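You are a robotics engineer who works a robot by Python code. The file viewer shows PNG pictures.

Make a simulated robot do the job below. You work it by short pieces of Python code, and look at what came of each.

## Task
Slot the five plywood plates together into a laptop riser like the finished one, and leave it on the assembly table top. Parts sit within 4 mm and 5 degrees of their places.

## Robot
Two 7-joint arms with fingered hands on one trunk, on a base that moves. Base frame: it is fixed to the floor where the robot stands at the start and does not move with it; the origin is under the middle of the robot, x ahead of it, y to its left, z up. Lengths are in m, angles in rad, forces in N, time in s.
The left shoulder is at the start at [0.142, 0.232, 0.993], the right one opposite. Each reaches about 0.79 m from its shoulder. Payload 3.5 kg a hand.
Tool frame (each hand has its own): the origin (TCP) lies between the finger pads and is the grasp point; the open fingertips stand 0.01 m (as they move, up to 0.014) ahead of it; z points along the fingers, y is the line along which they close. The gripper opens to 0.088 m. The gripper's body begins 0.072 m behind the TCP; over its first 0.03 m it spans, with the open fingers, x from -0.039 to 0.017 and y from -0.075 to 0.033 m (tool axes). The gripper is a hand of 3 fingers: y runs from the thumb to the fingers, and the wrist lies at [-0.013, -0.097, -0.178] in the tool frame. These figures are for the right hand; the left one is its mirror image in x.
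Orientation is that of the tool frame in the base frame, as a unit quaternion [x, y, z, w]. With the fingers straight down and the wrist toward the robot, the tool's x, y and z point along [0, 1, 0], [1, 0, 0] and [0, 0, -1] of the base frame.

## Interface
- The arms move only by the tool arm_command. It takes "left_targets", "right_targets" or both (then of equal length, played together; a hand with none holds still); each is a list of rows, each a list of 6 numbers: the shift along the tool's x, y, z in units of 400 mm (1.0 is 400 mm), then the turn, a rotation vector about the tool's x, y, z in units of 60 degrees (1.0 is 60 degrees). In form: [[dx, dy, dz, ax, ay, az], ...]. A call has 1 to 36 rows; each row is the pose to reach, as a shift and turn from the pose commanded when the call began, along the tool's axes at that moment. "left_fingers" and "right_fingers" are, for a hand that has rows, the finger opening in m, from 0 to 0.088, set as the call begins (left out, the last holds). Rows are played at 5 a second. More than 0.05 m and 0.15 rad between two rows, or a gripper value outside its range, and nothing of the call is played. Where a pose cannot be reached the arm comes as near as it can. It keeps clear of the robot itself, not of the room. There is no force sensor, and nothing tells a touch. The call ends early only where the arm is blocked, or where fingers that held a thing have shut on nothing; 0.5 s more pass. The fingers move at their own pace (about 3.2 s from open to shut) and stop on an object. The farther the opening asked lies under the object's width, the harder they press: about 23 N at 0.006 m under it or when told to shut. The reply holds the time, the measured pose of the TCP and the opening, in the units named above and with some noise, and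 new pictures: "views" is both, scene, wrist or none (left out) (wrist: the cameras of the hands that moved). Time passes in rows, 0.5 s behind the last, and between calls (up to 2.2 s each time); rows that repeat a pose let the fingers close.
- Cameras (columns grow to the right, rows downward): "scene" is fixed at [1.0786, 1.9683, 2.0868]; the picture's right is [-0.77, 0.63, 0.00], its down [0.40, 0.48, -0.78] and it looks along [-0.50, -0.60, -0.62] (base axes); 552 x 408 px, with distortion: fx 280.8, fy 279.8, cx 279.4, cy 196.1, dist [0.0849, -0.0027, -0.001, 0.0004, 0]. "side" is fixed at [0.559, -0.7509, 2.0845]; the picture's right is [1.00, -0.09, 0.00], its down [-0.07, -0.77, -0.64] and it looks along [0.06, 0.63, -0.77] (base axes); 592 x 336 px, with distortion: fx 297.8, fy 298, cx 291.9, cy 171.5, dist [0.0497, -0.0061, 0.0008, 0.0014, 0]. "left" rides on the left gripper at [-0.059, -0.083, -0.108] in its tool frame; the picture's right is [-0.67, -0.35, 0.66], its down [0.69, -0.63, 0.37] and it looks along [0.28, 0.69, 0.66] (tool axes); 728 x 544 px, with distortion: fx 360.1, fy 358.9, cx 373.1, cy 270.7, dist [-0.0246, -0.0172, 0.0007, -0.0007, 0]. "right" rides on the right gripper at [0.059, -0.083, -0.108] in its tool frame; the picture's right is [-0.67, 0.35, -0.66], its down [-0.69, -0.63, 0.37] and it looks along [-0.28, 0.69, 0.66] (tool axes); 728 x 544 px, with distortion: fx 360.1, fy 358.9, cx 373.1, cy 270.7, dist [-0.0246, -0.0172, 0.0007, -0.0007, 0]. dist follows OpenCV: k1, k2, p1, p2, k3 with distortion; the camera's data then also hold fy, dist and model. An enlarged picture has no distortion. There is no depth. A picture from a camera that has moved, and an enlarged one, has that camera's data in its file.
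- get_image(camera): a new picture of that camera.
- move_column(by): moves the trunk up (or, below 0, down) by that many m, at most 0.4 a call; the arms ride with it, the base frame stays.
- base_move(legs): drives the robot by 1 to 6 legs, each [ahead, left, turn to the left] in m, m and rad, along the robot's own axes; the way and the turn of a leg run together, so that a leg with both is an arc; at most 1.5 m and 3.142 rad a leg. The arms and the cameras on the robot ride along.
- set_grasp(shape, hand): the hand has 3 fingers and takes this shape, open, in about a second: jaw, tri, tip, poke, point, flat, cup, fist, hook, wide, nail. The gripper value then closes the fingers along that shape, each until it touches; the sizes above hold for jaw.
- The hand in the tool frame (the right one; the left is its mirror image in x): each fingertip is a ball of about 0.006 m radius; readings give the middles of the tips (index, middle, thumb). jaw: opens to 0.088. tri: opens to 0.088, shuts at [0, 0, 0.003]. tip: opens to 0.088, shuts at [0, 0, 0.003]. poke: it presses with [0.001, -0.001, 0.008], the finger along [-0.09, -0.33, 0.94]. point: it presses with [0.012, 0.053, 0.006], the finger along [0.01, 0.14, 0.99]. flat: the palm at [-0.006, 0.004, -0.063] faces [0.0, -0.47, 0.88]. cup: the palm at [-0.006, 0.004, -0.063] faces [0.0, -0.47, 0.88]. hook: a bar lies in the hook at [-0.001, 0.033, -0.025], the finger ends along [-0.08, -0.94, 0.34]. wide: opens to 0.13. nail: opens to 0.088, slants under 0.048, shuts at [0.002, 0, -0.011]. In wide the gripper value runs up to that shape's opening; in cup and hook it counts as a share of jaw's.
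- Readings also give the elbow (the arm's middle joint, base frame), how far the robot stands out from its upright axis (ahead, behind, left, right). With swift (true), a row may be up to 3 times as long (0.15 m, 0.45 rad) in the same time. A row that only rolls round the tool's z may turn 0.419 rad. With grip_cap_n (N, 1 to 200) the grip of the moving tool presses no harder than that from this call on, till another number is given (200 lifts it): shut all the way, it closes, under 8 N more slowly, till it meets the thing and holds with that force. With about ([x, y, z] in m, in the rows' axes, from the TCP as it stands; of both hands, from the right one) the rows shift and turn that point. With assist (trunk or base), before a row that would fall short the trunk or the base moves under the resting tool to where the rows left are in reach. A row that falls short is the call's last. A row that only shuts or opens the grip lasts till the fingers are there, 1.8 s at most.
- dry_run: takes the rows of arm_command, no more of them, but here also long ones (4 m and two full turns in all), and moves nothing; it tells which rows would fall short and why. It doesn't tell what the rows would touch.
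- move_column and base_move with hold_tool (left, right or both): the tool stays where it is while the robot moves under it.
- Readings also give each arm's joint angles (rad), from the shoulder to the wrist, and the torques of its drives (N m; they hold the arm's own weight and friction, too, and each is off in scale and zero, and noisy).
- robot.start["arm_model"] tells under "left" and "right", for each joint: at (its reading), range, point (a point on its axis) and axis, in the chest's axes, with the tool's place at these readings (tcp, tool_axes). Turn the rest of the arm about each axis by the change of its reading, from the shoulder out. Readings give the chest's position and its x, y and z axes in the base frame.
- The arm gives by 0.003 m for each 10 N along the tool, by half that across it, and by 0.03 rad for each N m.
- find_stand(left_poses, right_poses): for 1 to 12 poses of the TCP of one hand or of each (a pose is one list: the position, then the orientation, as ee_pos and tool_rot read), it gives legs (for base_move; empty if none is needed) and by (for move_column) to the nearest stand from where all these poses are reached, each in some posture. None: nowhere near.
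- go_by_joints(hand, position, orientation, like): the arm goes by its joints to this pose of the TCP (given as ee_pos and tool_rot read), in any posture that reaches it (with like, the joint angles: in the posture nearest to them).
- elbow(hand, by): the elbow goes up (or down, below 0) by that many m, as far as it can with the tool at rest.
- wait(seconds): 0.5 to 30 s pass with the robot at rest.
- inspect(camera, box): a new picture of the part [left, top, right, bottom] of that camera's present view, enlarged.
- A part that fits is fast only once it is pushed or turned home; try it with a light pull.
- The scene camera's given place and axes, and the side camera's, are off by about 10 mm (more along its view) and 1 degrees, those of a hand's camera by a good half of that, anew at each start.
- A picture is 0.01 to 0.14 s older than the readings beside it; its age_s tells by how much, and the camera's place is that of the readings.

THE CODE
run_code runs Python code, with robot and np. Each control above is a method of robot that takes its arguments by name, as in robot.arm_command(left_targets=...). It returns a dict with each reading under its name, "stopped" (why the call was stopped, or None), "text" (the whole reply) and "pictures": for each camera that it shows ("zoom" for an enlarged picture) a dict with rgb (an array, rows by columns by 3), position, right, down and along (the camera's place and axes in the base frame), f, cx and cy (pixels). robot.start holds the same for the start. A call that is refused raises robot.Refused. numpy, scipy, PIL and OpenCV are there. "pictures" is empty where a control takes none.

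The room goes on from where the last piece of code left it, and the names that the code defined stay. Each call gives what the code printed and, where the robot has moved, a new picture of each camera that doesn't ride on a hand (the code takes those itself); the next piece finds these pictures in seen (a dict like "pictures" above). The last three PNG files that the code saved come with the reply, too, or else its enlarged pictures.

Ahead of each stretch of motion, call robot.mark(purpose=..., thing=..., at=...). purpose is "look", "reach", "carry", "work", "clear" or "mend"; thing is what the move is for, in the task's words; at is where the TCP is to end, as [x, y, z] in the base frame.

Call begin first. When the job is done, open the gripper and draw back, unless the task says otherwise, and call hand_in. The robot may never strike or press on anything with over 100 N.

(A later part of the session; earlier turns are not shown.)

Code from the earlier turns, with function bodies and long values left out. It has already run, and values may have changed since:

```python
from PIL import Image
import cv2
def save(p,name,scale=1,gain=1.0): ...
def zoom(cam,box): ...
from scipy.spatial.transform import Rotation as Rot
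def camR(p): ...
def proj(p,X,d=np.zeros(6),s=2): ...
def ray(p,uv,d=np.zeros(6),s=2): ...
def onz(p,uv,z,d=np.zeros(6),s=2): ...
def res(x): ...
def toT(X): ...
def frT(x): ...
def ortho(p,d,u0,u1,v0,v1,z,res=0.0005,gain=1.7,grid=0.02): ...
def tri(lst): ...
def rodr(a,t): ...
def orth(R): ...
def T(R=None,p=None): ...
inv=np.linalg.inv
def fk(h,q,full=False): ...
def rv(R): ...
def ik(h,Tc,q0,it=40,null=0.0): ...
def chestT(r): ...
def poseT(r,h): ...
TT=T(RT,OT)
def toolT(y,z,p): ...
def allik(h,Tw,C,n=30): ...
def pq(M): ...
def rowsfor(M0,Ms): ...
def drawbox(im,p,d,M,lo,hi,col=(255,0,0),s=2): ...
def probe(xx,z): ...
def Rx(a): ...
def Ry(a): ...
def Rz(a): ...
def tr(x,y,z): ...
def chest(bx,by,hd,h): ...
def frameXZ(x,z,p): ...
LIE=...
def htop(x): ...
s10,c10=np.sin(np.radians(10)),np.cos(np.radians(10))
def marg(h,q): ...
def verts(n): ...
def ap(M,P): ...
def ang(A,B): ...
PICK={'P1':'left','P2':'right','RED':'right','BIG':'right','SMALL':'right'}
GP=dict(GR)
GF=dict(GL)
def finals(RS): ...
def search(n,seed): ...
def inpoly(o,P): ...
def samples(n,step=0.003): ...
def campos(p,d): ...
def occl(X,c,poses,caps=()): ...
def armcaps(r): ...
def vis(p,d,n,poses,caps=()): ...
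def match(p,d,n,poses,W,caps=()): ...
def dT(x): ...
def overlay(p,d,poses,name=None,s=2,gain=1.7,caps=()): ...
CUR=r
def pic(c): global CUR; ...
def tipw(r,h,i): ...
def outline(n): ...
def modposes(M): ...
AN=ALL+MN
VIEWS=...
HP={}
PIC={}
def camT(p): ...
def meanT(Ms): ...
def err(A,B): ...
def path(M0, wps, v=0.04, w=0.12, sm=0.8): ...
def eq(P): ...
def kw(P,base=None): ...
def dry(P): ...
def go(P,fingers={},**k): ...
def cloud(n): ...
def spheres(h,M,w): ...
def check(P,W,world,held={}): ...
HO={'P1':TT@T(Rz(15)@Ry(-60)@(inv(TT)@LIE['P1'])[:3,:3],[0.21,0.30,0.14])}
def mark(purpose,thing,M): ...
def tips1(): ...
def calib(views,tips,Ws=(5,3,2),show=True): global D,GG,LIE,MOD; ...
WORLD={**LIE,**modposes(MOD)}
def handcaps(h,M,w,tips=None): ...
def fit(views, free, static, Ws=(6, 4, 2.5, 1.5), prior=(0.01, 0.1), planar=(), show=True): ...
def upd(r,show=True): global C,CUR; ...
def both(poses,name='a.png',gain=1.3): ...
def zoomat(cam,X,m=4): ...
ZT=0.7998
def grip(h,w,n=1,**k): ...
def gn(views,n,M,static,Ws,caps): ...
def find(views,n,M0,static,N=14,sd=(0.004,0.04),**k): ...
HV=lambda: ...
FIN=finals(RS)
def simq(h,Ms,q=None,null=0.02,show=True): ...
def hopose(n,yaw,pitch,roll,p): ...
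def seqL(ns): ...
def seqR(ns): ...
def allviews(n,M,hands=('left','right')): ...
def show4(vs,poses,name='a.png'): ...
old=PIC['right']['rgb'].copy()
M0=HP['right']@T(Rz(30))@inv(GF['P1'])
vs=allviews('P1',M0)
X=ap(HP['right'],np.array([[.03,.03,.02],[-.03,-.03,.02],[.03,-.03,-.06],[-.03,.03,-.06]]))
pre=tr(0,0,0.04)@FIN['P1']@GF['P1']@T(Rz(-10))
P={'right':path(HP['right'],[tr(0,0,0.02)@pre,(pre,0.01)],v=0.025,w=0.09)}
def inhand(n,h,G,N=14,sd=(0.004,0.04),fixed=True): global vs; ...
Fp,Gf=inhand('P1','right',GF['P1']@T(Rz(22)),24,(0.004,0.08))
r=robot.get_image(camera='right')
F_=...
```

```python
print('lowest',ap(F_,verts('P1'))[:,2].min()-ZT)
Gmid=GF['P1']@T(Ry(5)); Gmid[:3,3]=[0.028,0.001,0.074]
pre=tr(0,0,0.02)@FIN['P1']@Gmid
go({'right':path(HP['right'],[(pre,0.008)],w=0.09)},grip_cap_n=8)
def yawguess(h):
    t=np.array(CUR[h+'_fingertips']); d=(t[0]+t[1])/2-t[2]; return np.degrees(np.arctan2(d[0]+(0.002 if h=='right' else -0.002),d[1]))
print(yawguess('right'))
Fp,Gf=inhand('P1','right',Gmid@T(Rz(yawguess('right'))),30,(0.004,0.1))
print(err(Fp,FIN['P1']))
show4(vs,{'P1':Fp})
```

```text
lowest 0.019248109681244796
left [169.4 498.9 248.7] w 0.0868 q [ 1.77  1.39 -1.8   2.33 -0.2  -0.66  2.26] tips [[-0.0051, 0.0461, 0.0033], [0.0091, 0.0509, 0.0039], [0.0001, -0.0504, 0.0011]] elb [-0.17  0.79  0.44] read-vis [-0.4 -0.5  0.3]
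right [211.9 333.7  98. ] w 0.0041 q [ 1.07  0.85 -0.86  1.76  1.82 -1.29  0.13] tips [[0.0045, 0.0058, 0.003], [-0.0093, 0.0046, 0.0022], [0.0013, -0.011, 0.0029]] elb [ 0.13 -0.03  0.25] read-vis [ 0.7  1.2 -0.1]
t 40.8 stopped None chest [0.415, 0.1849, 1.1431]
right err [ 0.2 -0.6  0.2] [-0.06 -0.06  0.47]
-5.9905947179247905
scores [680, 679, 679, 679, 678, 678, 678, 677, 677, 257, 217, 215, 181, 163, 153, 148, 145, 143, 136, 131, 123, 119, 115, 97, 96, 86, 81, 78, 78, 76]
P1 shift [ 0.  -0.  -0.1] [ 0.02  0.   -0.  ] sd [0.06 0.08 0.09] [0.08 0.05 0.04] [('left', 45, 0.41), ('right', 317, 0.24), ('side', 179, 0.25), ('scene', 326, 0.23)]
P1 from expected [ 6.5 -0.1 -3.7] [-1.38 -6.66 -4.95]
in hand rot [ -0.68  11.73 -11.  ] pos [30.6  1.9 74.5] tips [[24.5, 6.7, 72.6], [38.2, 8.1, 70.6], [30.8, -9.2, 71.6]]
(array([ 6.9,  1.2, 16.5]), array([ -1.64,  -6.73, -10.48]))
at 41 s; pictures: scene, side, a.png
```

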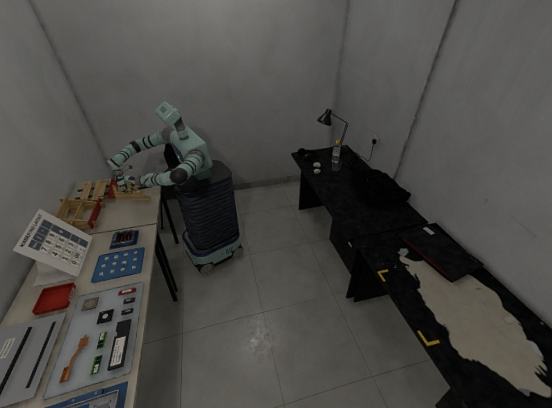

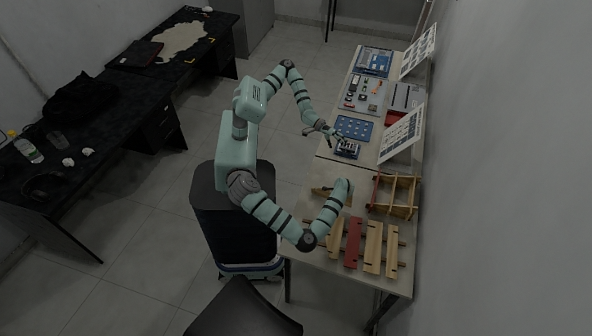

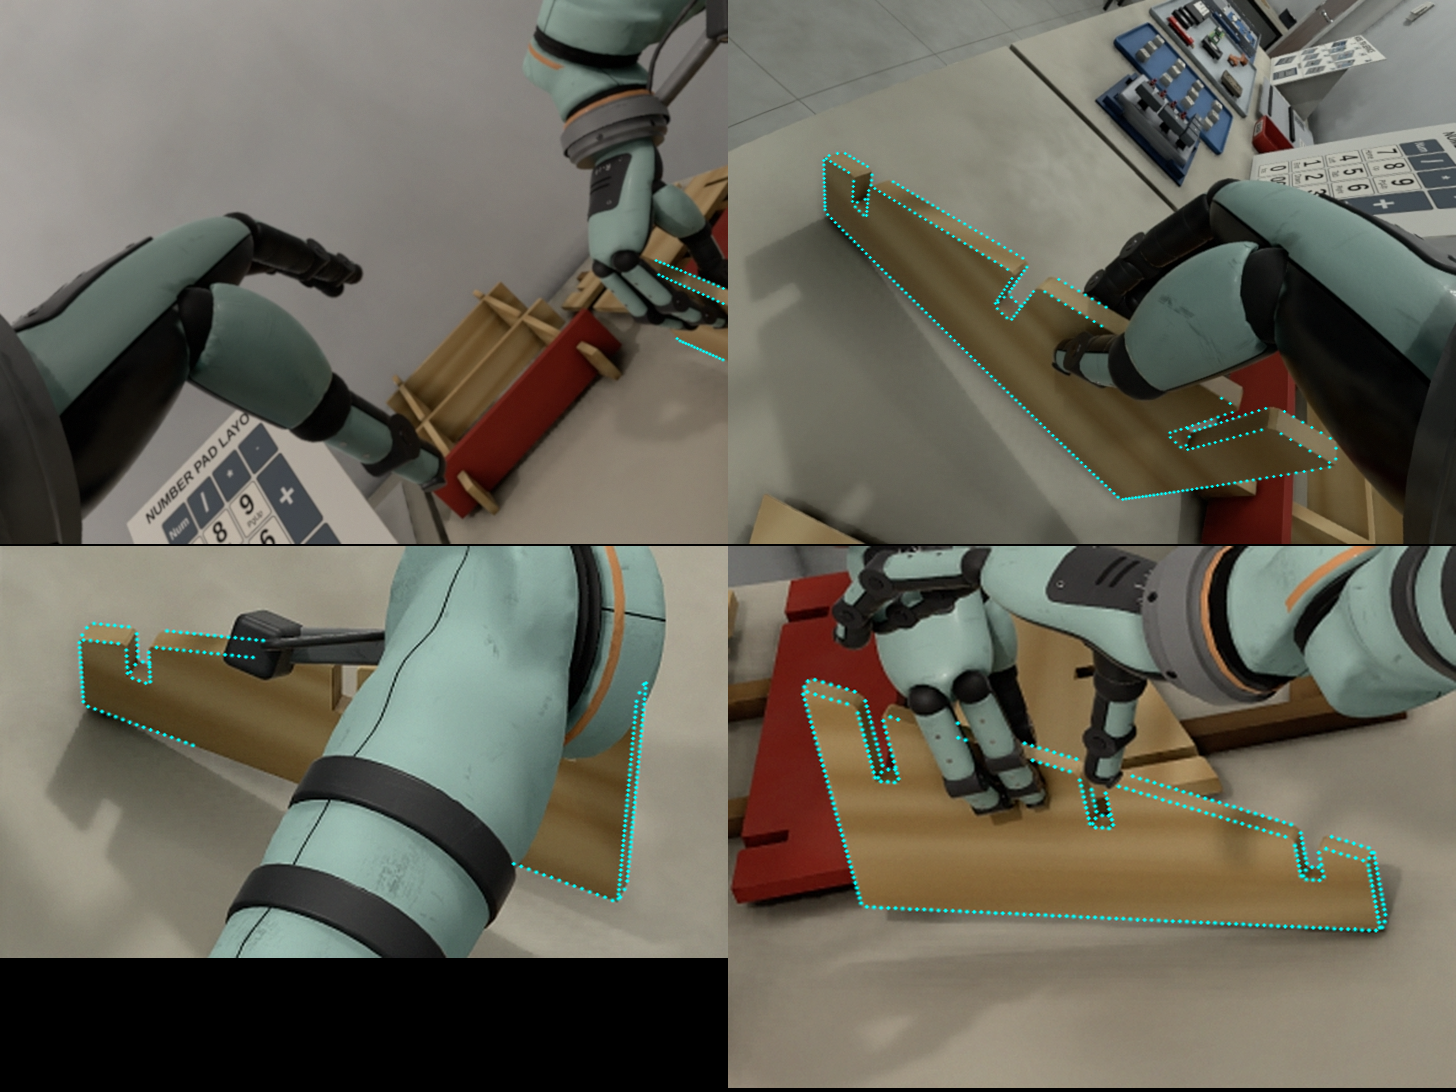

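```python
pre=tr(0,0,0.006)@FIN['P1']@Gf
go({'right':path(HP['right'],[(pre,0.008)],w=0.1)})
Fp,Gf=inhand('P1','right',Gf,24,(0.003,0.08))
print(err(Fp,FIN['P1']))
show4(vs,{'P1':Fp})
```

```text
left [169.5 498.9 248.7] w 0.0868 q [ 1.77  1.39 -1.8   2.33 -0.2  -0.66  2.26] tips [[-0.0051, 0.0461, 0.0033], [0.0091, 0.0509, 0.0039], [0.0001, -0.0504, 0.0011]] elb [-0.17  0.79  0.44] read-vis [-0.5 -0.5  0.3]
right [214.9 336.2  86.7] w 0.0036 q [ 1.08  0.76 -0.84  1.54  2.1  -1.41 -0.16] tips [[0.0045, 0.0058, 0.003], [-0.0088, 0.0053, 0.0028], [0.0002, -0.0111, 0.0022]] elb [ 0.13 -0.01  0.24] read-vis [-0.7  1.2 -1.8]
t 42.7 stopped None chest [0.415, 0.1848, 1.1431]
right err [0.6 1.1 2.5] [ 0.08  0.11 -0.05]
scores [446, 446, 446, 446, 446, 446, 446, 446, 446, 446, 446, 446, 403, 289, 280, 246, 232, 223, 211, 190, 143, 124, 109, 104]
P1 shift [ 0.  -0.4 -0.4] [-0.19 -0.04  0.07] sd [0.07 0.08 0.09] [0.09 0.06 0.05] [('left', 40, 0.27), ('right', 314, 0.25), ('side', 135, 0.33), ('scene', 335, 0.18)]
P1 from expected [-0.7 -2.9 -1.7] [-1.49  0.54  2.26]
in hand rot [-2.36 11.16 -8.9 ] pos [30.4  1.6 74.7] tips [[24.6, 6.7, 72.9], [37.6, 8.3, 70.6], [31.4, -9.4, 71.9]]
(array([-0.2, -1.7,  6.8]), array([-1.42,  0.65,  2.21]))
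at 43 s; pictures: scene, side, a.png
```

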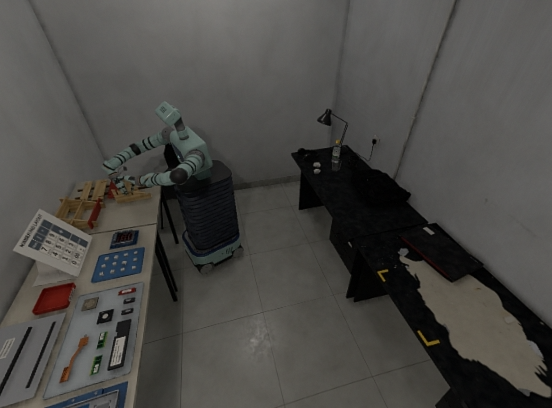

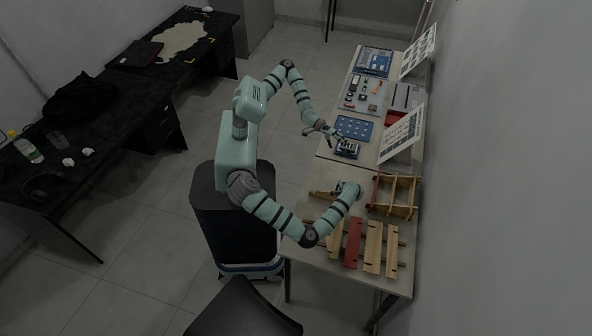

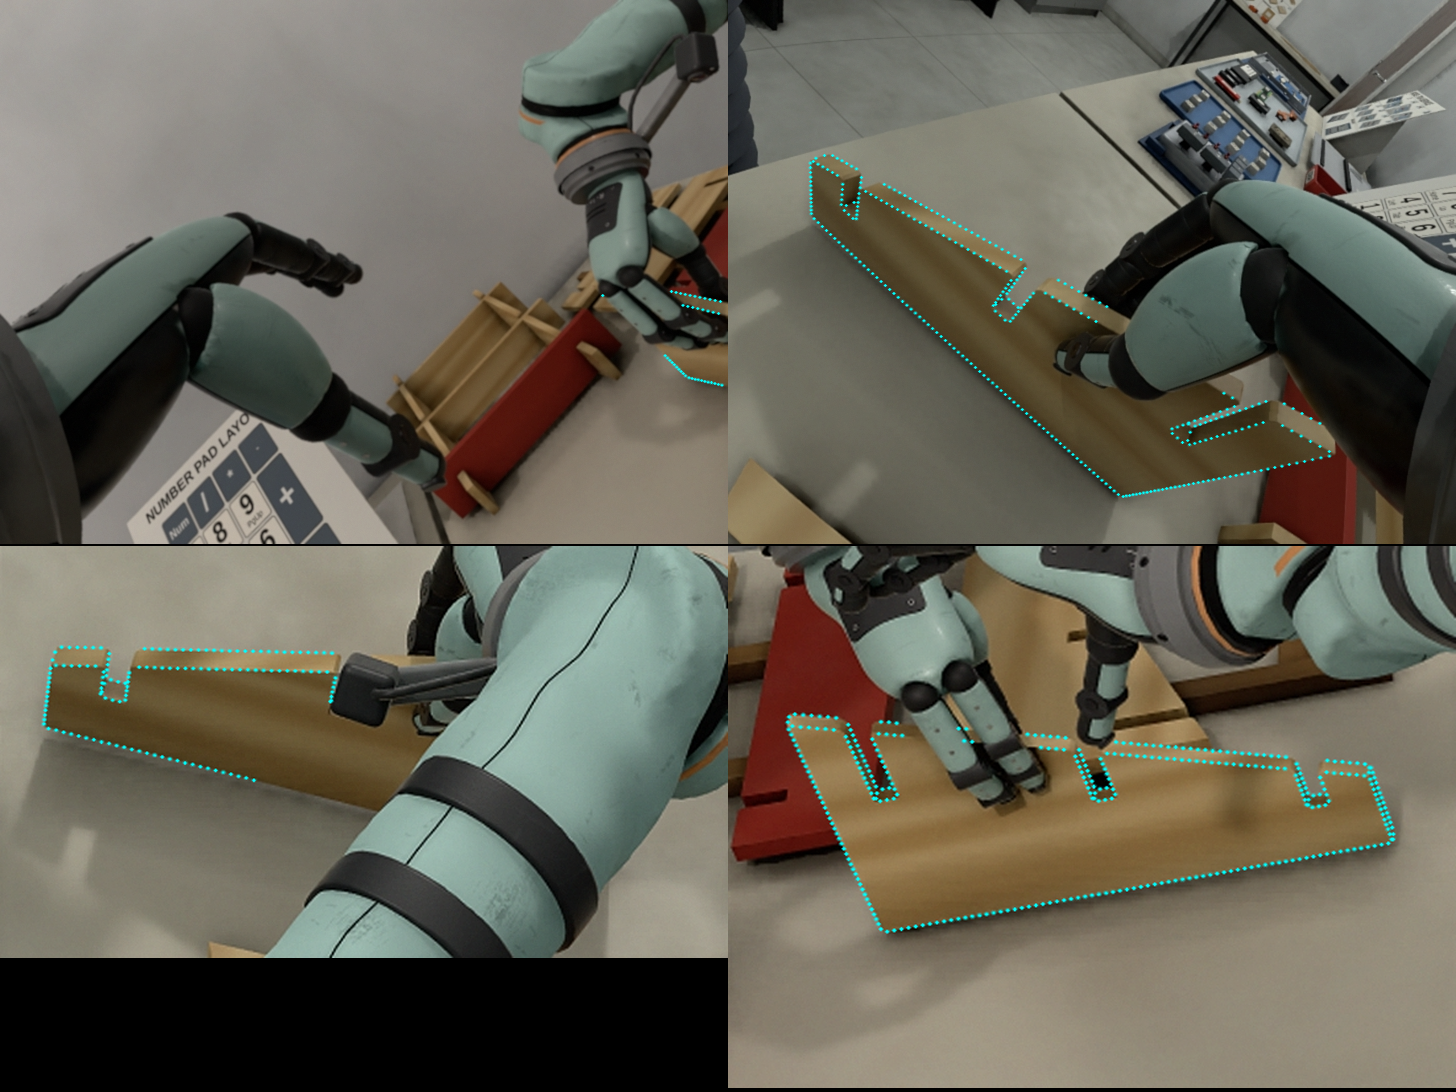

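```python
RS=TT@T(Rz(-2.0),[0.187,0.429,ZT-0.796]); FIN=finals(RS)
tg=tr(0,0,-0.0008)@FIN['P1']@Gf
go({'right':path(HP['right'],[(tg,0.003)],w=0.2)})
Fp,Gf=inhand('P1','right',Gf,12,(0.003,0.04))
print(err(Fp,FIN['P1']))
show4(vs,{'P1':Fp})
```

```text
left [169.4 498.8 248.7] w 0.0868 q [ 1.77  1.39 -1.8   2.33 -0.2  -0.66  2.26] tips [[-0.0051, 0.0461, 0.0033], [0.0091, 0.0509, 0.0039], [0.0001, -0.0504, 0.0011]] elb [-0.17  0.79  0.44] read-vis [-0.5 -0.5  0.4]
right [213.6 334.4  77.8] w 0.0037 q [ 1.04  0.77 -0.83  1.56  2.07 -1.38 -0.19] tips [[0.0045, 0.0058, 0.003], [-0.0088, 0.0053, 0.0028], [0.0002, -0.0111, 0.0022]] elb [ 0.12 -0.02  0.23] read-vis [ 1.7 -0.2  0.7]
t 44.6 stopped None chest [0.4147, 0.1849, 1.1432]
right err [-0.5 -0.2  0.2] [ 0.15  0.04 -0.02]
scores [631, 631, 631, 630, 630, 629, 629, 629, 628, 628, 251, 244]
P1 shift [ 0.1 -0.  -0.1] [ 0.05 -0.01 -0.03] sd [0.07 0.07 0.09] [0.09 0.06 0.05] [('left', 38, 0.41), ('right', 315, 0.26), ('side', 143, 0.28), ('scene', 337, 0.2)]
P1 from expected [ 0.6 -0.7  0.4] [-0.63 -0.08 -0.07]
in hand rot [-2.97 11.22 -9.05] pos [30.2  1.5 74.1] tips [[24.4, 6.6, 72.4], [37.4, 8.2, 70.0], [31.2, -9.4, 71.2]]
(array([ 0.1, -0.6, -0.2]), array([-0.49, -0.04, -0.09]))
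at 45 s; pictures: scene, side, a.png
```

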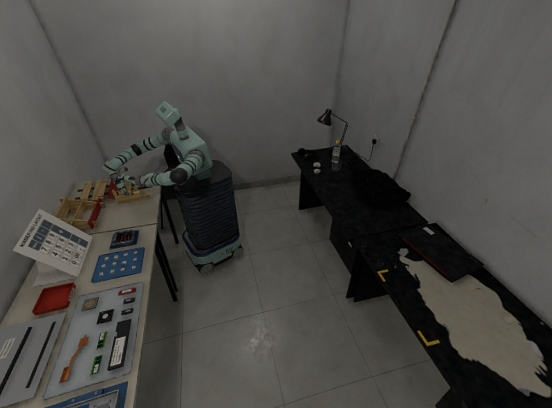

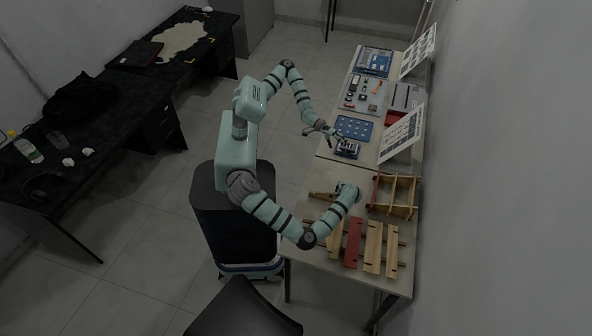

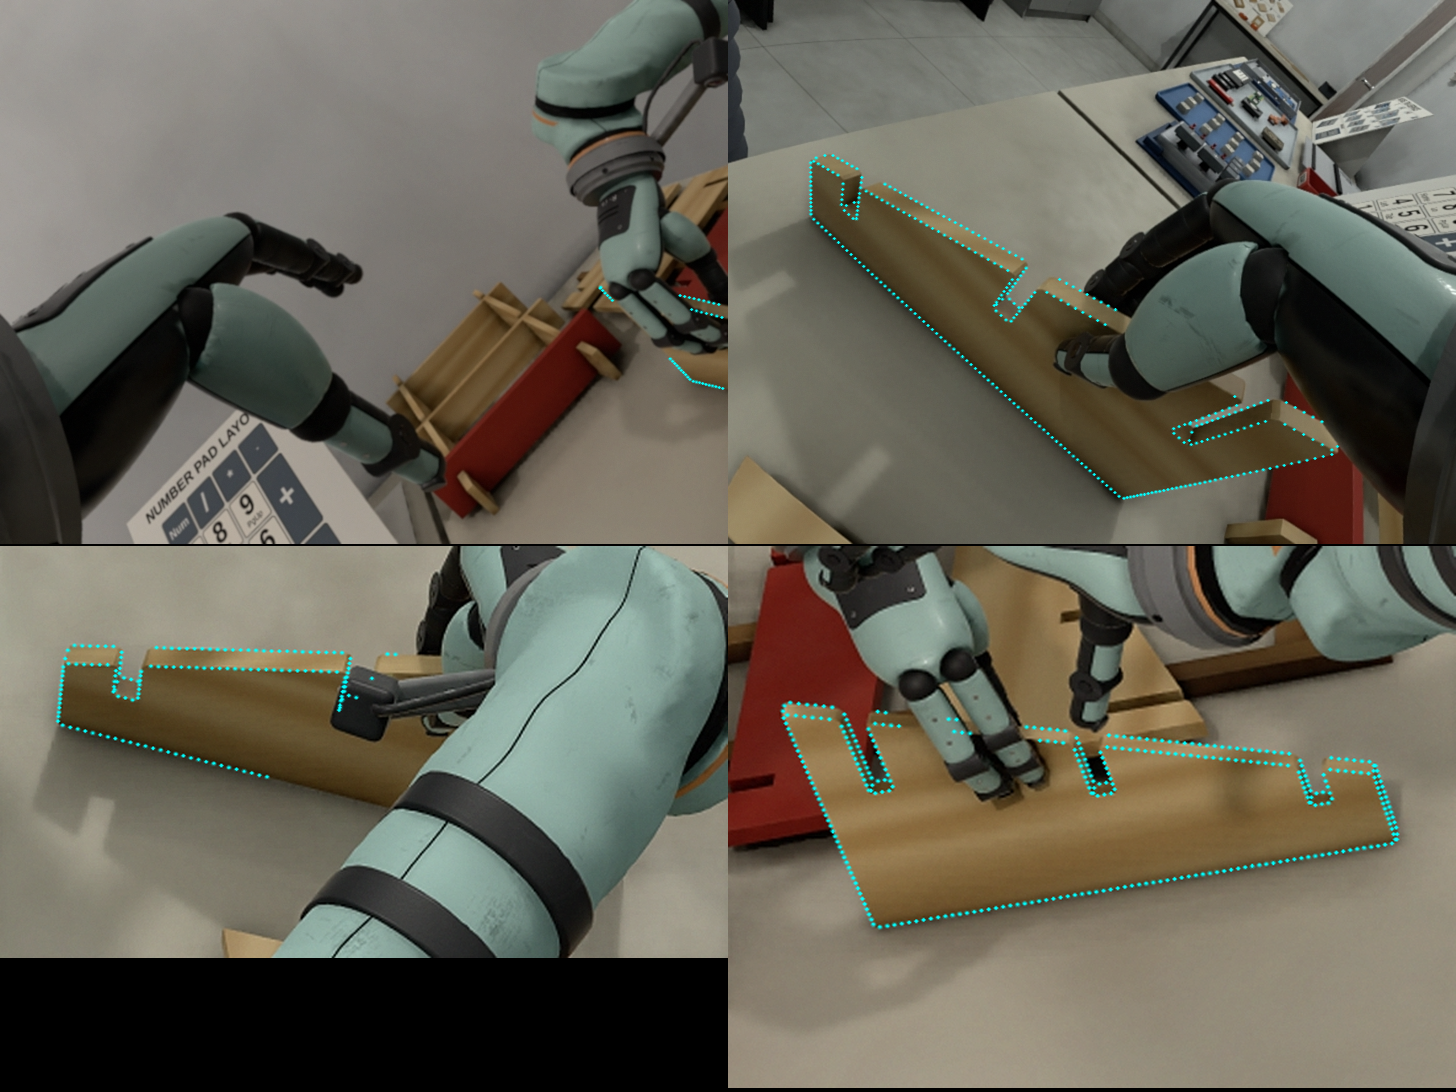

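```python
mark('clear','first side plate',tr(0,0,0.08)@HP['right'])
grip('right',0.018)
Fp,Gf=inhand('P1','right',Gf,12,(0.003,0.04))
print(err(Fp,FIN['P1']))
show4(vs,{'P1':Fp})
```

```text
left [169.4 498.9 248.7] w 0.0868 q [ 1.77  1.39 -1.8   2.33 -0.2  -0.66  2.26] tips [[-0.0051, 0.0461, 0.0033], [0.0091, 0.0509, 0.0039], [0.0001, -0.0504, 0.0011]] elb [-0.17  0.79  0.44] read-vis [-0.4 -0.5  0.3]
right [213.4 334.3  76.7] w 0.0196 q [ 1.04  0.77 -0.83  1.56  2.07 -1.38 -0.19] tips [[0.0044, 0.0136, 0.0035], [-0.0082, 0.0154, 0.0035], [0.0, -0.0163, 0.0018]] elb [ 0.12 -0.01  0.23] read-vis [ 1.1 -0.   0.4]
t 45.9 stopped None chest [0.4149, 0.1849, 1.1431]
scores [641, 641, 641, 640, 640, 640, 640, 639, 639, 639, 320, 259]
P1 shift [ 0.1  0.  -0. ] [ 0.04 -0.01 -0.03] sd [0.07 0.07 0.09] [0.09 0.06 0.05] [('left', 40, 0.45), ('right', 314, 0.27), ('side', 145, 0.25), ('scene', 338, 0.23)]
P1 from expected [0.6 0.2 0.9] [ 0.62 -0.09 -0.02]
in hand rot [-2.34 11.35 -9.01] pos [29.9  2.1 73.2] tips [[22.9, 14.9, 71.3], [34.8, 18.7, 69.0], [32.0, -13.9, 70.5]]
(array([ 0.1, -0.6, -0.3]), array([ 0.12, -0.09, -0.07]))
at 46 s; pictures: scene, side, a.png
```

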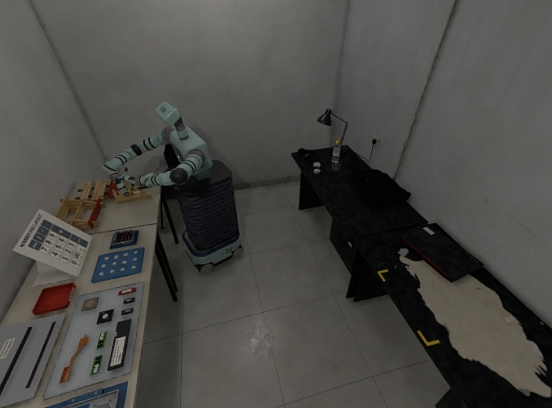

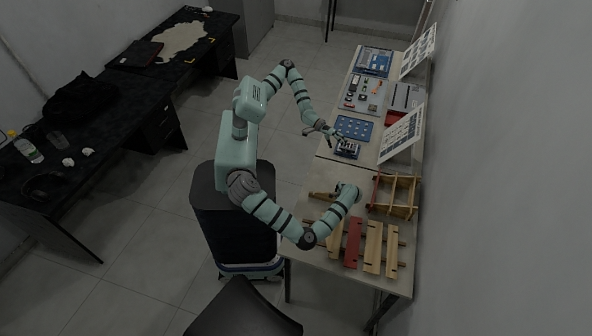

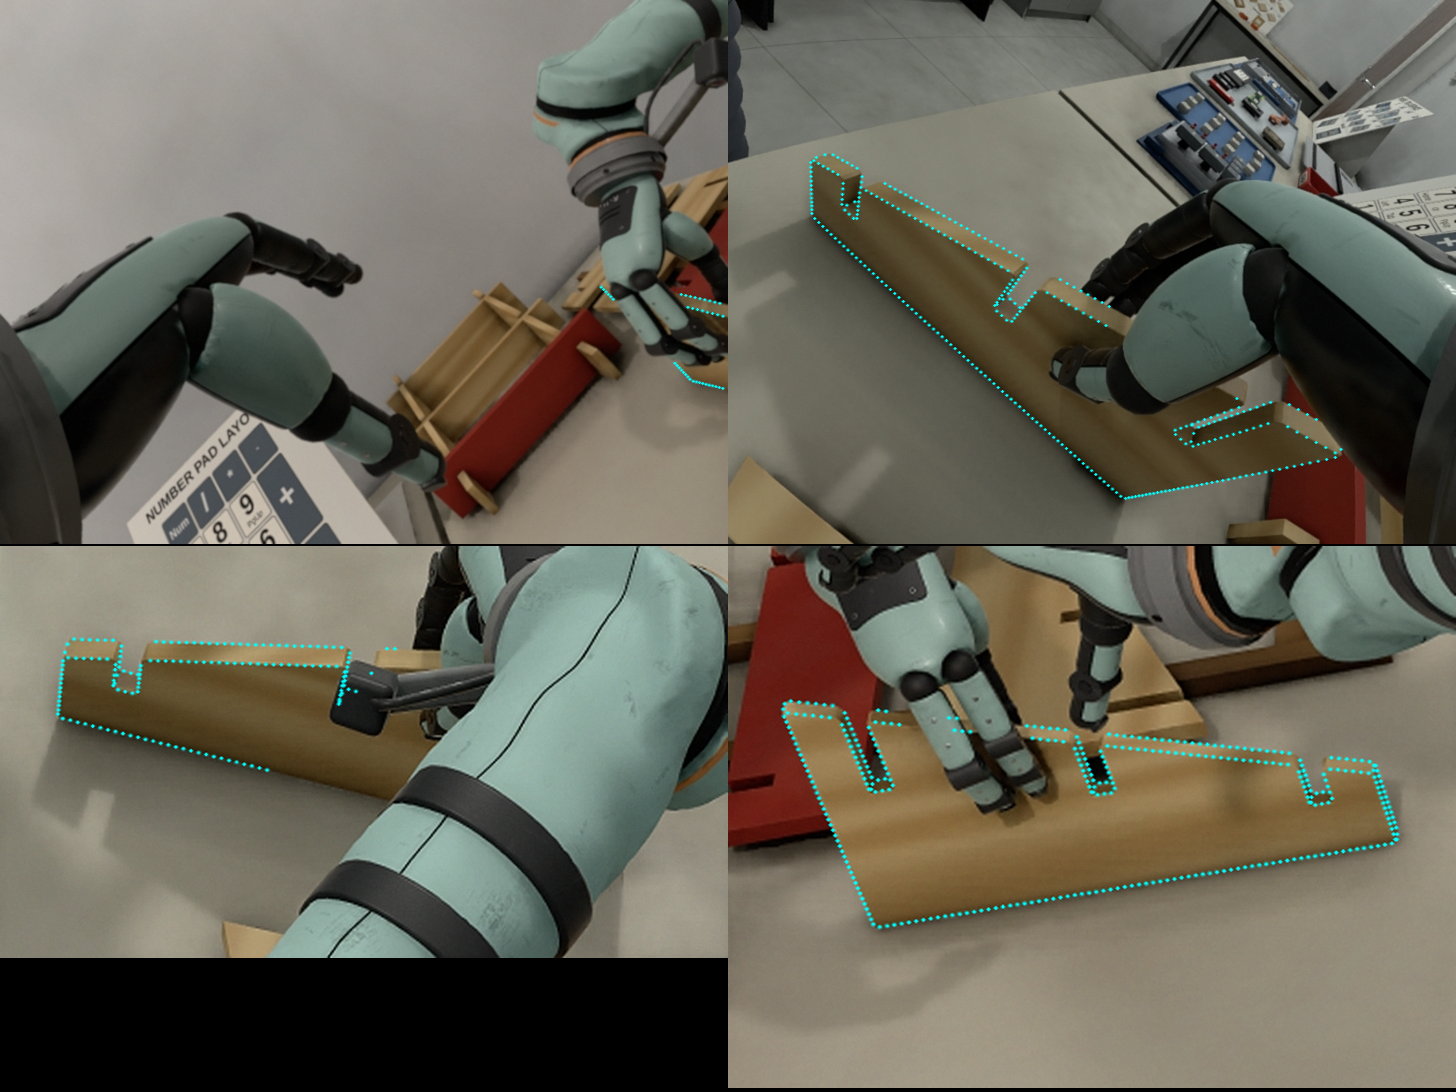

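```python
ZT=0.7996
WORLD['P1']=fit(vs,{'P1':Fp},WORLD,Ws=(2.5,1.5),planar=['P1'])['P1']
xt=-0.019;h_=htop(xt); GP['P2']=toolT(-np.array([-s10,0,c10]),[0,1,0],[xt+h_/2*s10/c10,0,h_/2])
GF['P2']=toolT([0,-1,0],[0,0,-1],[0.020,0,0.072])
HO['P2']=hopose('P2',-25,48,0,(0.28,0.34,0.25))
g=LIE['P2']@GP['P2']@tr(0,-0.001,-0.003)
PR=path(HP['right'],[(tr(0,0,0.035)@HP['right'],0.009),(tr(0,0,0.07)@HP['right'],0.02),tr(0,0,0.11)@g,(tr(0,0,0.03)@g,0.02)],v=0.035)
Lwait=HO['P2']@GF['P2']@tr(0,0,-0.075)
P={'right':PR}; dry(P); simq('right',PR)
for w in (0.03,0.088): check(P,dict(left=0.088,right=w),WORLD)
W2={k:v for k,v in WORLD.items() if k!='P2'}
P2={'right':path(g,[(tr(0,0,.04)@g,0.012),tr(0,0,.16)@g,HO['P2']@GP['P2']],v=0.03,w=0.1),'left':path(HP['left'],[Lwait],v=0.015)}
check(P2,dict(left=0.04,right=0.073),W2,{'right':('P2',GP['P2'])})
mark('reach','second side plate',g)
go(P,dict(right=0.088),grip_cap_n=20)
vs=allviews('P1',WORLD['P1']); print(fit(vs,{'P1':WORLD['P1']},{k:v for k,v in WORLD.items() if k!='P1'}))
show4(vs,WORLD)
```

```text
P1 shift [-0.1 -0.1  0. ] [-0.1   0.05 -0.01] sd [0.07 0.07 0.08] [0.05 0.04 0.05] [('left', 40, 0.33), ('right', 314, 0.31), ('side', 144, 0.28), ('scene', 338, 0.22)]
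{'right': 25} every row is in reach
right [ 0.72  1.34 -0.88  2.21  1.   -1.39  1.7 ] margin 0.23 sing 1.18 e 0.0
{'right-table': (39, 24), 'right-P2': (18, 24), 'right-RED': (41, 24), 'right-P1': (5, 2)}
{'right-table': (39, 24), 'right-P2': (21, 24), 'right-RED': (21, 24), 'right-P1': (16, 0)}
{'*P2-left': (33, 15), 'hands': (35, 16), 'right-table': (11, 0), 'right-RED': (11, 0), '*P2-table': (17, 0), '*P2-RED': (28, 0)}
left [170.  498.5 248.7] w 0.0868 q [ 1.77  1.39 -1.8   2.33 -0.2  -0.66  2.26] tips [[-0.0051, 0.0461, 0.0033], [0.0091, 0.0509, 0.0039], [0.0001, -0.0504, 0.0011]] elb [-0.17  0.79  0.44] read-vis [0.1 0.5 0.5]
right [236.2 123.3  54.3] w 0.0877 q [ 0.72  1.35 -0.88  2.23  1.   -1.39  1.72] tips [[0.0044, 0.0487, 0.0021], [-0.0088, 0.0505, 0.0034], [-0.0002, -0.0502, 0.001]] elb [ 0.04 -0.17  0.29] read-vis [ 0.3 -0.2  0.8]
t 52.1 stopped None chest [0.4144, 0.1832, 1.1432]
right err [-0.4 -0.9  1. ] [-0.04  0.03 -0.15]
P1 shift [ 0.  -0.1 -0.1] [-0.06 -0.   -0.08] sd [0.06 0.06 0.07] [0.08 0.05 0.05] [('left', 130, 0.23), ('right', 20, 0.8), ('side', 343, 0.19), ('scene', 370, 0.2)]
{'P1': array([[ 0.9238,  0.3828, -0.0004,  0.8559],
       [-0.3828,  0.9238,  0.0008,  0.0859],
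       [ 0.0007, -0.0006,  1.    ,  0.7995],
       [ 0.    ,  0.    ,  0.    ,  1.    ]])}
at 52 s; pictures: scene, side, a.png
```

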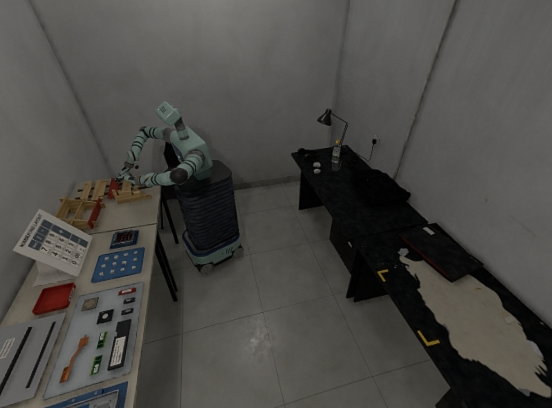

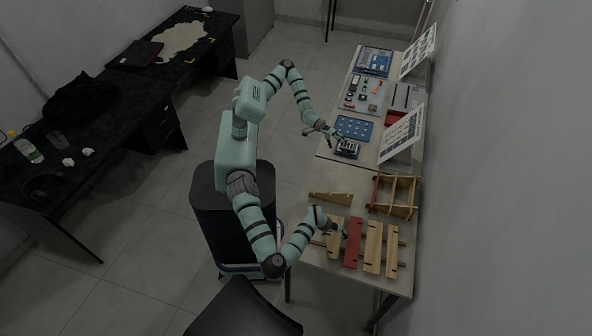

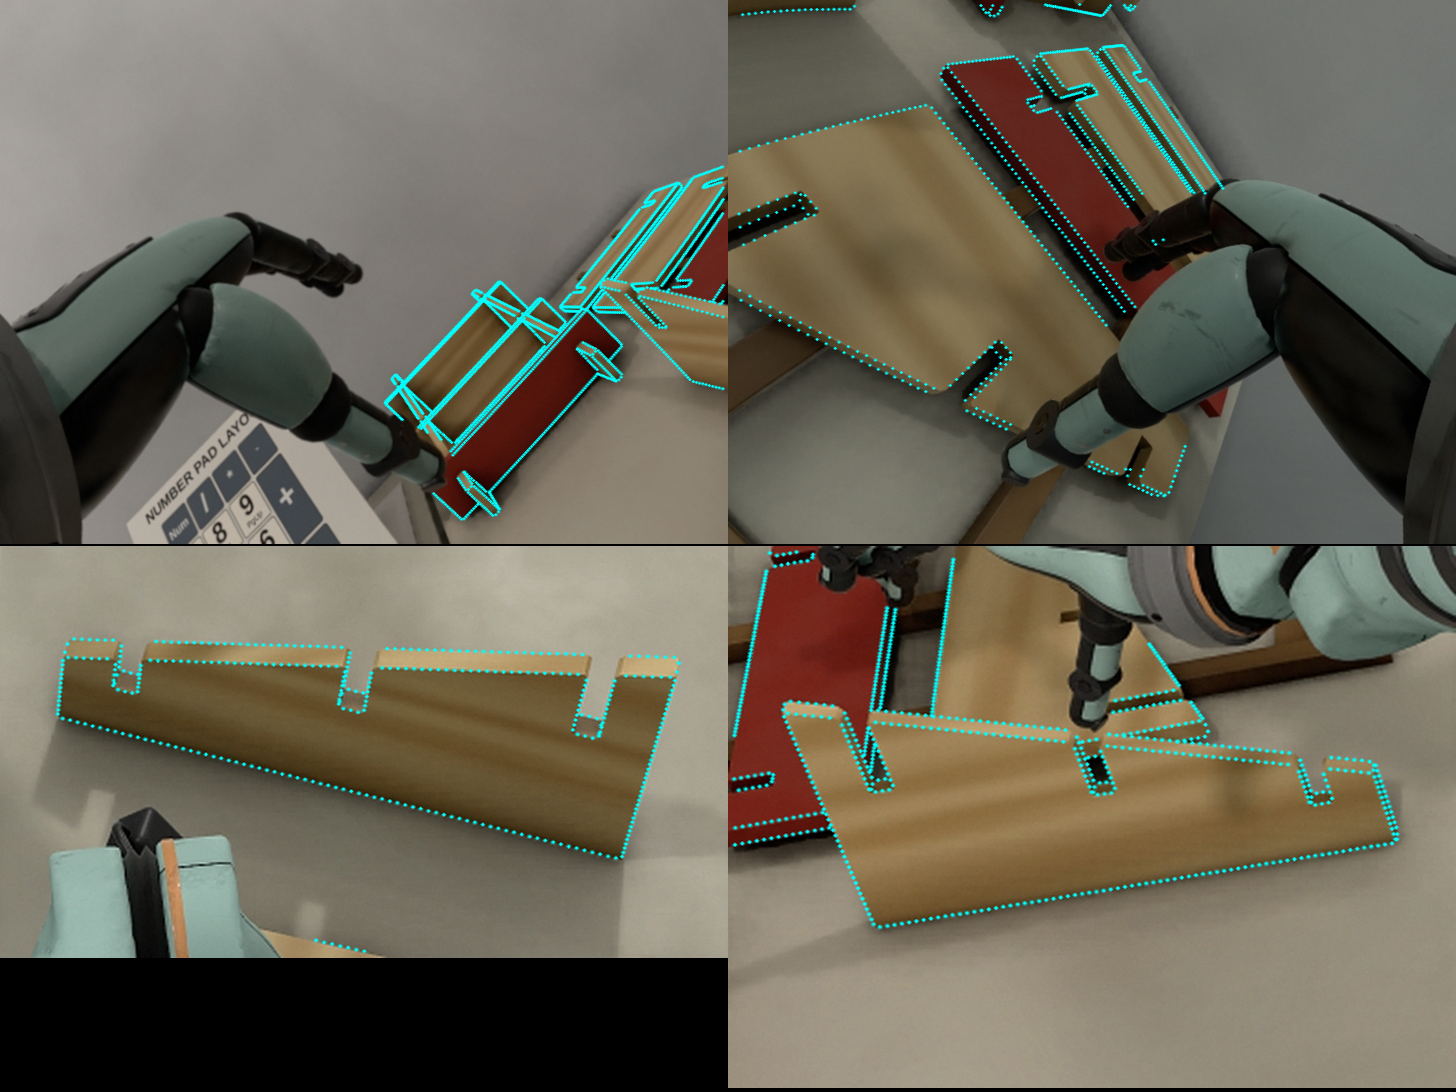

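```python
VIEWS.append(dict(p=PIC['right'],cam='right',caps=armcaps(CUR),names=[n for n in AN if n!='P1'],grp='rightd',occ={'P1':WORLD['P1']}))
P1V=vs[2:]
go({'right':path(HP['right'],[(g,0.014)])})
assert np.abs(err(HP['right'],g)[0]).max()<1.8
WORLD.pop('P2')
grip('right',0.064)
Fp,Gp=inhand('P2','right',inv(LIE['P2'])@HP['right'],fixed=False)
tp=ap(Gp,CUR['right_fingertips']); assert np.abs(tp[:,1]).max()<0.003 and CUR['right_grip_width']>0.068
P={'right':path(HP['right'],[(tr(0,0,.04)@g,0.012),tr(0,0,.16)@g,HO['P2']@Gp],v=0.03,w=0.1),'left':path(HP['left'],[Lwait@tr(0,0,-0.01)],v=0.012)}
check(P,dict(left=0.04,right=0.073),WORLD,{'right':('P2',Gp)}); assert dry(P)
mark('carry','second side plate',HO['P2']@Gp)
go(P,dict(left=0.04))
Fp,Gp=inhand('P2','right',Gp)
show4(vs,{'P2':Fp})
```

```text
left [170.  498.5 248.8] w 0.0868 q [ 1.77  1.39 -1.8   2.33 -0.2  -0.66  2.26] tips [[-0.0051, 0.0461, 0.0033], [0.0091, 0.0509, 0.0039], [0.0001, -0.0504, 0.0011]] elb [-0.17  0.79  0.44] read-vis [0.  0.6 0.4]
right [237.3 125.   23.9] w 0.0877 q [ 0.67  1.29 -0.91  2.17  0.91 -1.36  1.71] tips [[0.0044, 0.0487, 0.0021], [-0.0088, 0.0505, 0.0034], [-0.0002, -0.0502, 0.001]] elb [ 0.04 -0.17  0.27] read-vis [-0.3 -0.6  0.6]
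t 53.3 stopped None chest [0.4145, 0.1832, 1.1432]
right err [0.6 0.9 0.6] [-0.03  0.03 -0.16]
left [170.  498.5 248.7] w 0.0868 q [ 1.77  1.39 -1.8   2.33 -0.2  -0.66  2.26] tips [[-0.0051, 0.0461, 0.0033], [0.0091, 0.0509, 0.0039], [0.0001, -0.0504, 0.0011]] elb [-0.17  0.79  0.44] read-vis [0.1 0.5 0.4]
right [236.8 124.9  24.1] w 0.0738 q [ 0.67  1.29 -0.91  2.17  0.91 -1.36  1.71] tips [[0.0051, 0.0424, 0.0045], [-0.0092, 0.0401, 0.0034], [-0.0014, -0.04, 0.0032]] elb [ 0.04 -0.17  0.27] read-vis [-0.1 -0.4  0.4]
t 54.4 stopped None chest [0.4144, 0.1832, 1.1431]
scores [202, 202, 202, 202, 202, 112, 99, 91, 90, 87, 83, 76, 72, 64]
P2 shift [ 0.  0. -0.] [-0.01 -0.01 -0.  ] sd [0.23 0.24 0.32] [0.16 0.08 0.09] [('right', 231, 0.14)]
P2 from expected [0.6 0.9 0.2] [-0.04  0.08  0.47]
in hand rot [-0.05  0.02  0.59] pos [-12.5  -3.5  38.1] tips [[-0.5, 0.9, -2.9], [-15.0, -0.1, -3.0], [-20.4, -0.3, 77.3]]
{'*P2-left': (43, 15), 'hands': (41, 16), 'right-table': (12, 0), 'right-RED': (11, 0), '*P2-table': (15, 0), '*P2-RED': (25, 0)}
{'right': 20, 'left': 15} every row is in reach
left [221.1 405.5 339.2] w 0.04 q [ 2.15  1.09 -1.81  2.17  0.33 -0.74  2.17] tips [[-0.006, 0.0245, 0.0028], [0.0087, 0.0262, 0.0029], [0.0, -0.0271, 0.0017]] elb [-0.1   0.71  0.51] read-vis [ 0.4 -0.6 -0.9]
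right [280.8 340.4 254.2] w 0.073 q [ 1.66  0.76 -1.09  1.16  2.47 -2.07  2.09] tips [[0.0051, 0.0424, 0.0045], [-0.0092, 0.0401, 0.0034], [0.0002, -0.0399, 0.0033]] elb [0.16 0.05 0.39] read-vis [-0.5 -0.1  0.7]
t 59.3 stopped None chest [0.4145, 0.1841, 1.1438]
right err [-0.7  1.   0.7] [-0.11 -0.38  0.13]
left err [ 0.5  2.1 -0.4] [-0.06  0.29  0.02]
scores [627, 627, 627, 315, 154, 154, 152, 151, 149, 145, 141, 130, 129, 125]
P2 shift [0.  0.2 0. ] [ 0.    0.01 -0.03] sd [0.14 0.05 0.18] [0.06 0.06 0.03] [('left', 300, 0.36), ('right', 231, 0.28), ('side', 50, 0.19), ('scene', 325, 0.23)]
P2 from expected [-0.2  0.1 -0.4] [-2.38  0.89  2.03]
in hand rot [-0.4   3.19  0.15] pos [-12.7  -3.4  38.2] tips [[-0.2, 0.5, -2.7], [-14.7, 0.2, -2.9], [-19.1, 0.1, 77.6]]
at 59 s; pictures: scene, side, a.png
```

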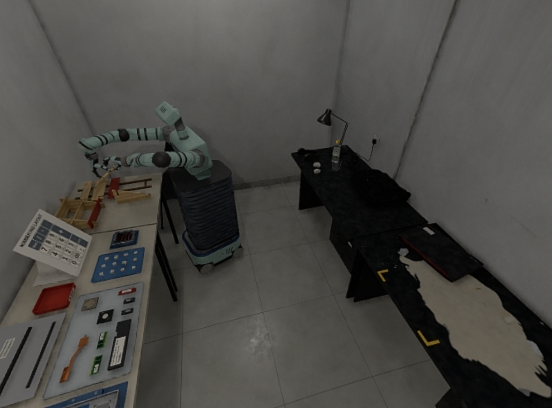

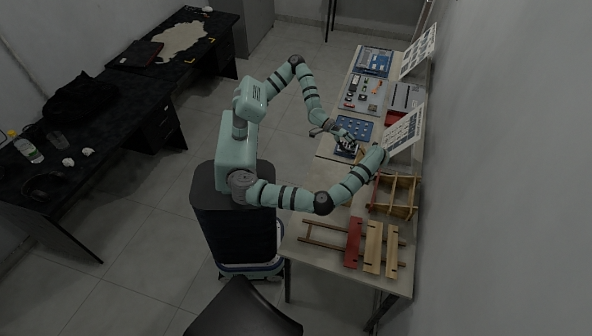

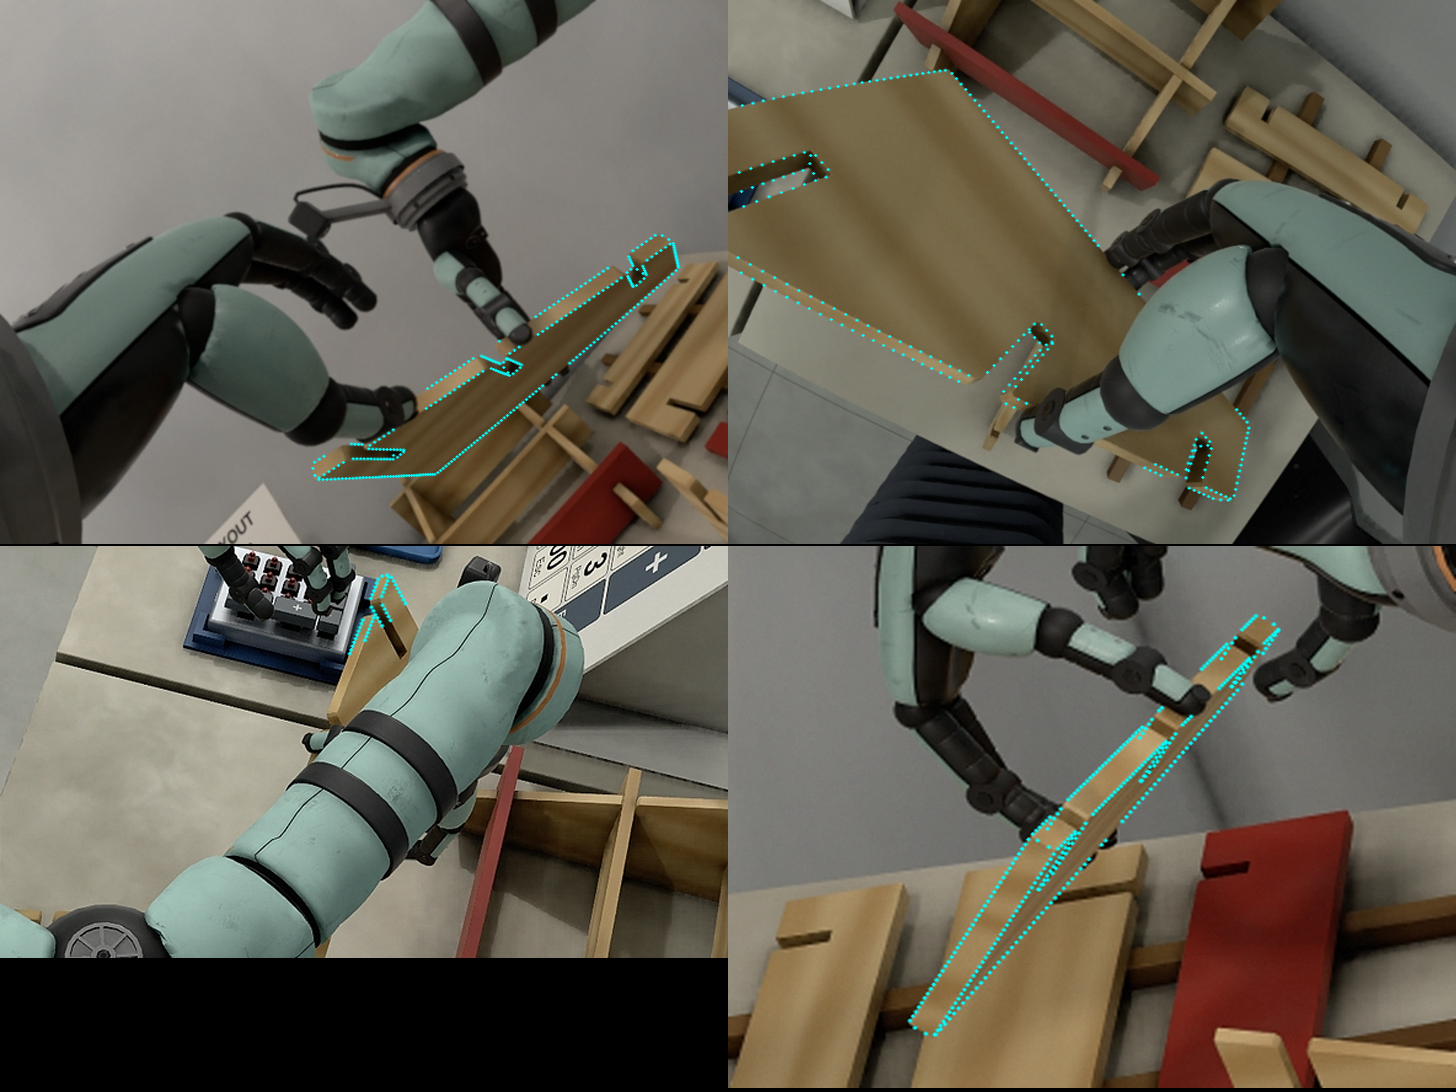

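```python
g=Fp@tr(0.001,0,0)@GF['P2']@T(Rz(6))
P={'left':path(HP['left'],[(g@tr(0,0,-0.035),0.018),(g,0.014)])}
check(P,dict(left=0.026,right=0.073),WORLD,{'right':('P2',Gp)})
assert dry(P)
mark('reach','second side plate',g)
go(P,dict(left=0.024),grip_cap_n=8)
Fp=find(HV(),'P2',Fp,WORLD,N=3); Gf=inv(Fp)@HP['left']; print(Gf)
if abs(Gf[1,3])<0.002:
    grip('left',0.0,grip_cap_n=8)
    Fp,Gf=inhand('P2','left',Gf,8)
    print(ap(inv(Fp)@HP['right'],CUR['right_fingertips'])*1000)
show4(vs,{'P2':Fp})
```

```text
{'*P2-left': (6, 7), 'hands': (13, 7)}
{'left': 8} every row is in reach
left [270.6 382.2 276.1] w 0.0251 q [ 1.93  0.89 -1.77  1.95  0.09 -0.72  2.21] tips [[-0.005, 0.0181, 0.0037], [0.0089, 0.0182, 0.0028], [0.0001, -0.0191, 0.0023]] elb [-0.05  0.69  0.45] read-vis [-0.  -0.9  0.9]
right [280.8 340.2 254.2] w 0.0709 q [ 1.66  0.76 -1.09  1.16  2.46 -2.07  2.08] tips [[0.0053, 0.0404, 0.0033], [-0.0091, 0.0395, 0.0024], [-0.0015, -0.0413, 0.0031]] elb [0.16 0.05 0.39] read-vis [-0.5 -0.1  0.7]
t 61.3 stopped None chest [0.4164, 0.1832, 1.1456]
left err [-0.2 -0.3  0.6] [ 0.16 -0.1  -0.03]
scores [286, 286, 285]
P2 shift [ 0.   0.1 -0. ] [-0.01  0.06 -0.03] sd [0.15 0.17 0.22] [0.1  0.06 0.05] [('left', 284, 0.24), ('right', 174, 0.35)]
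P2 from expected [-0.1  0.3  1.3] [ 1.25 -0.68  0.46]
[[ 0.9951 -0.0962 -0.0214  0.022 ]
 [-0.0962 -0.9954  0.0018  0.0007]
 [-0.0215  0.0002 -0.9998  0.0713]
 [ 0.      0.      0.      1.    ]]
left [270.7 382.4 276.2] w 0.0044 q [ 1.93  0.89 -1.77  1.95  0.09 -0.72  2.21] tips [[-0.0052, 0.0073, 0.0044], [0.0089, 0.0059, 0.0031], [0.0003, -0.0113, 0.0027]] elb [-0.05  0.69  0.45] read-vis [-0.  -0.9  0.8]
right [280.7 340.3 254.2] w 0.072 q [ 1.66  0.76 -1.09  1.16  2.46 -2.06  2.08] tips [[0.0053, 0.0404, 0.0033], [-0.0107, 0.039, 0.0034], [0.0002, -0.0407, 0.0028]] elb [0.16 0.05 0.39] read-vis [-0.4 -0.1  0.6]
t 63.2 stopped None chest [0.4164, 0.1833, 1.1456]
scores [433, 431, 431, 184, 164, 142, 117, 107]
P2 shift [ 0.1  0.2 -0. ] [ 0.01 -0.04 -0.03] sd [0.13 0.09 0.19] [0.07 0.06 0.05] [('left', 291, 0.37), ('right', 195, 0.34), ('side', 37, 0.15), ('scene', 221, 0.45)]
P2 from expected [-0.7 -0.1 -0.7] [-2.32  0.53  0.99]
in hand rot [ 0.48 -0.16  7.83] pos [20.8 -1.2 72. ] tips [[14.6, -7.7, 67.6], [28.8, -8.3, 68.8], [22.6, 10.0, 69.4]]
[[ -0.6959  -0.5419  -1.4887]
 [-16.6367   0.9507  -2.7663]
 [-19.2616  -0.4021  77.6237]]
at 63 s; pictures: scene, side, a.png
```

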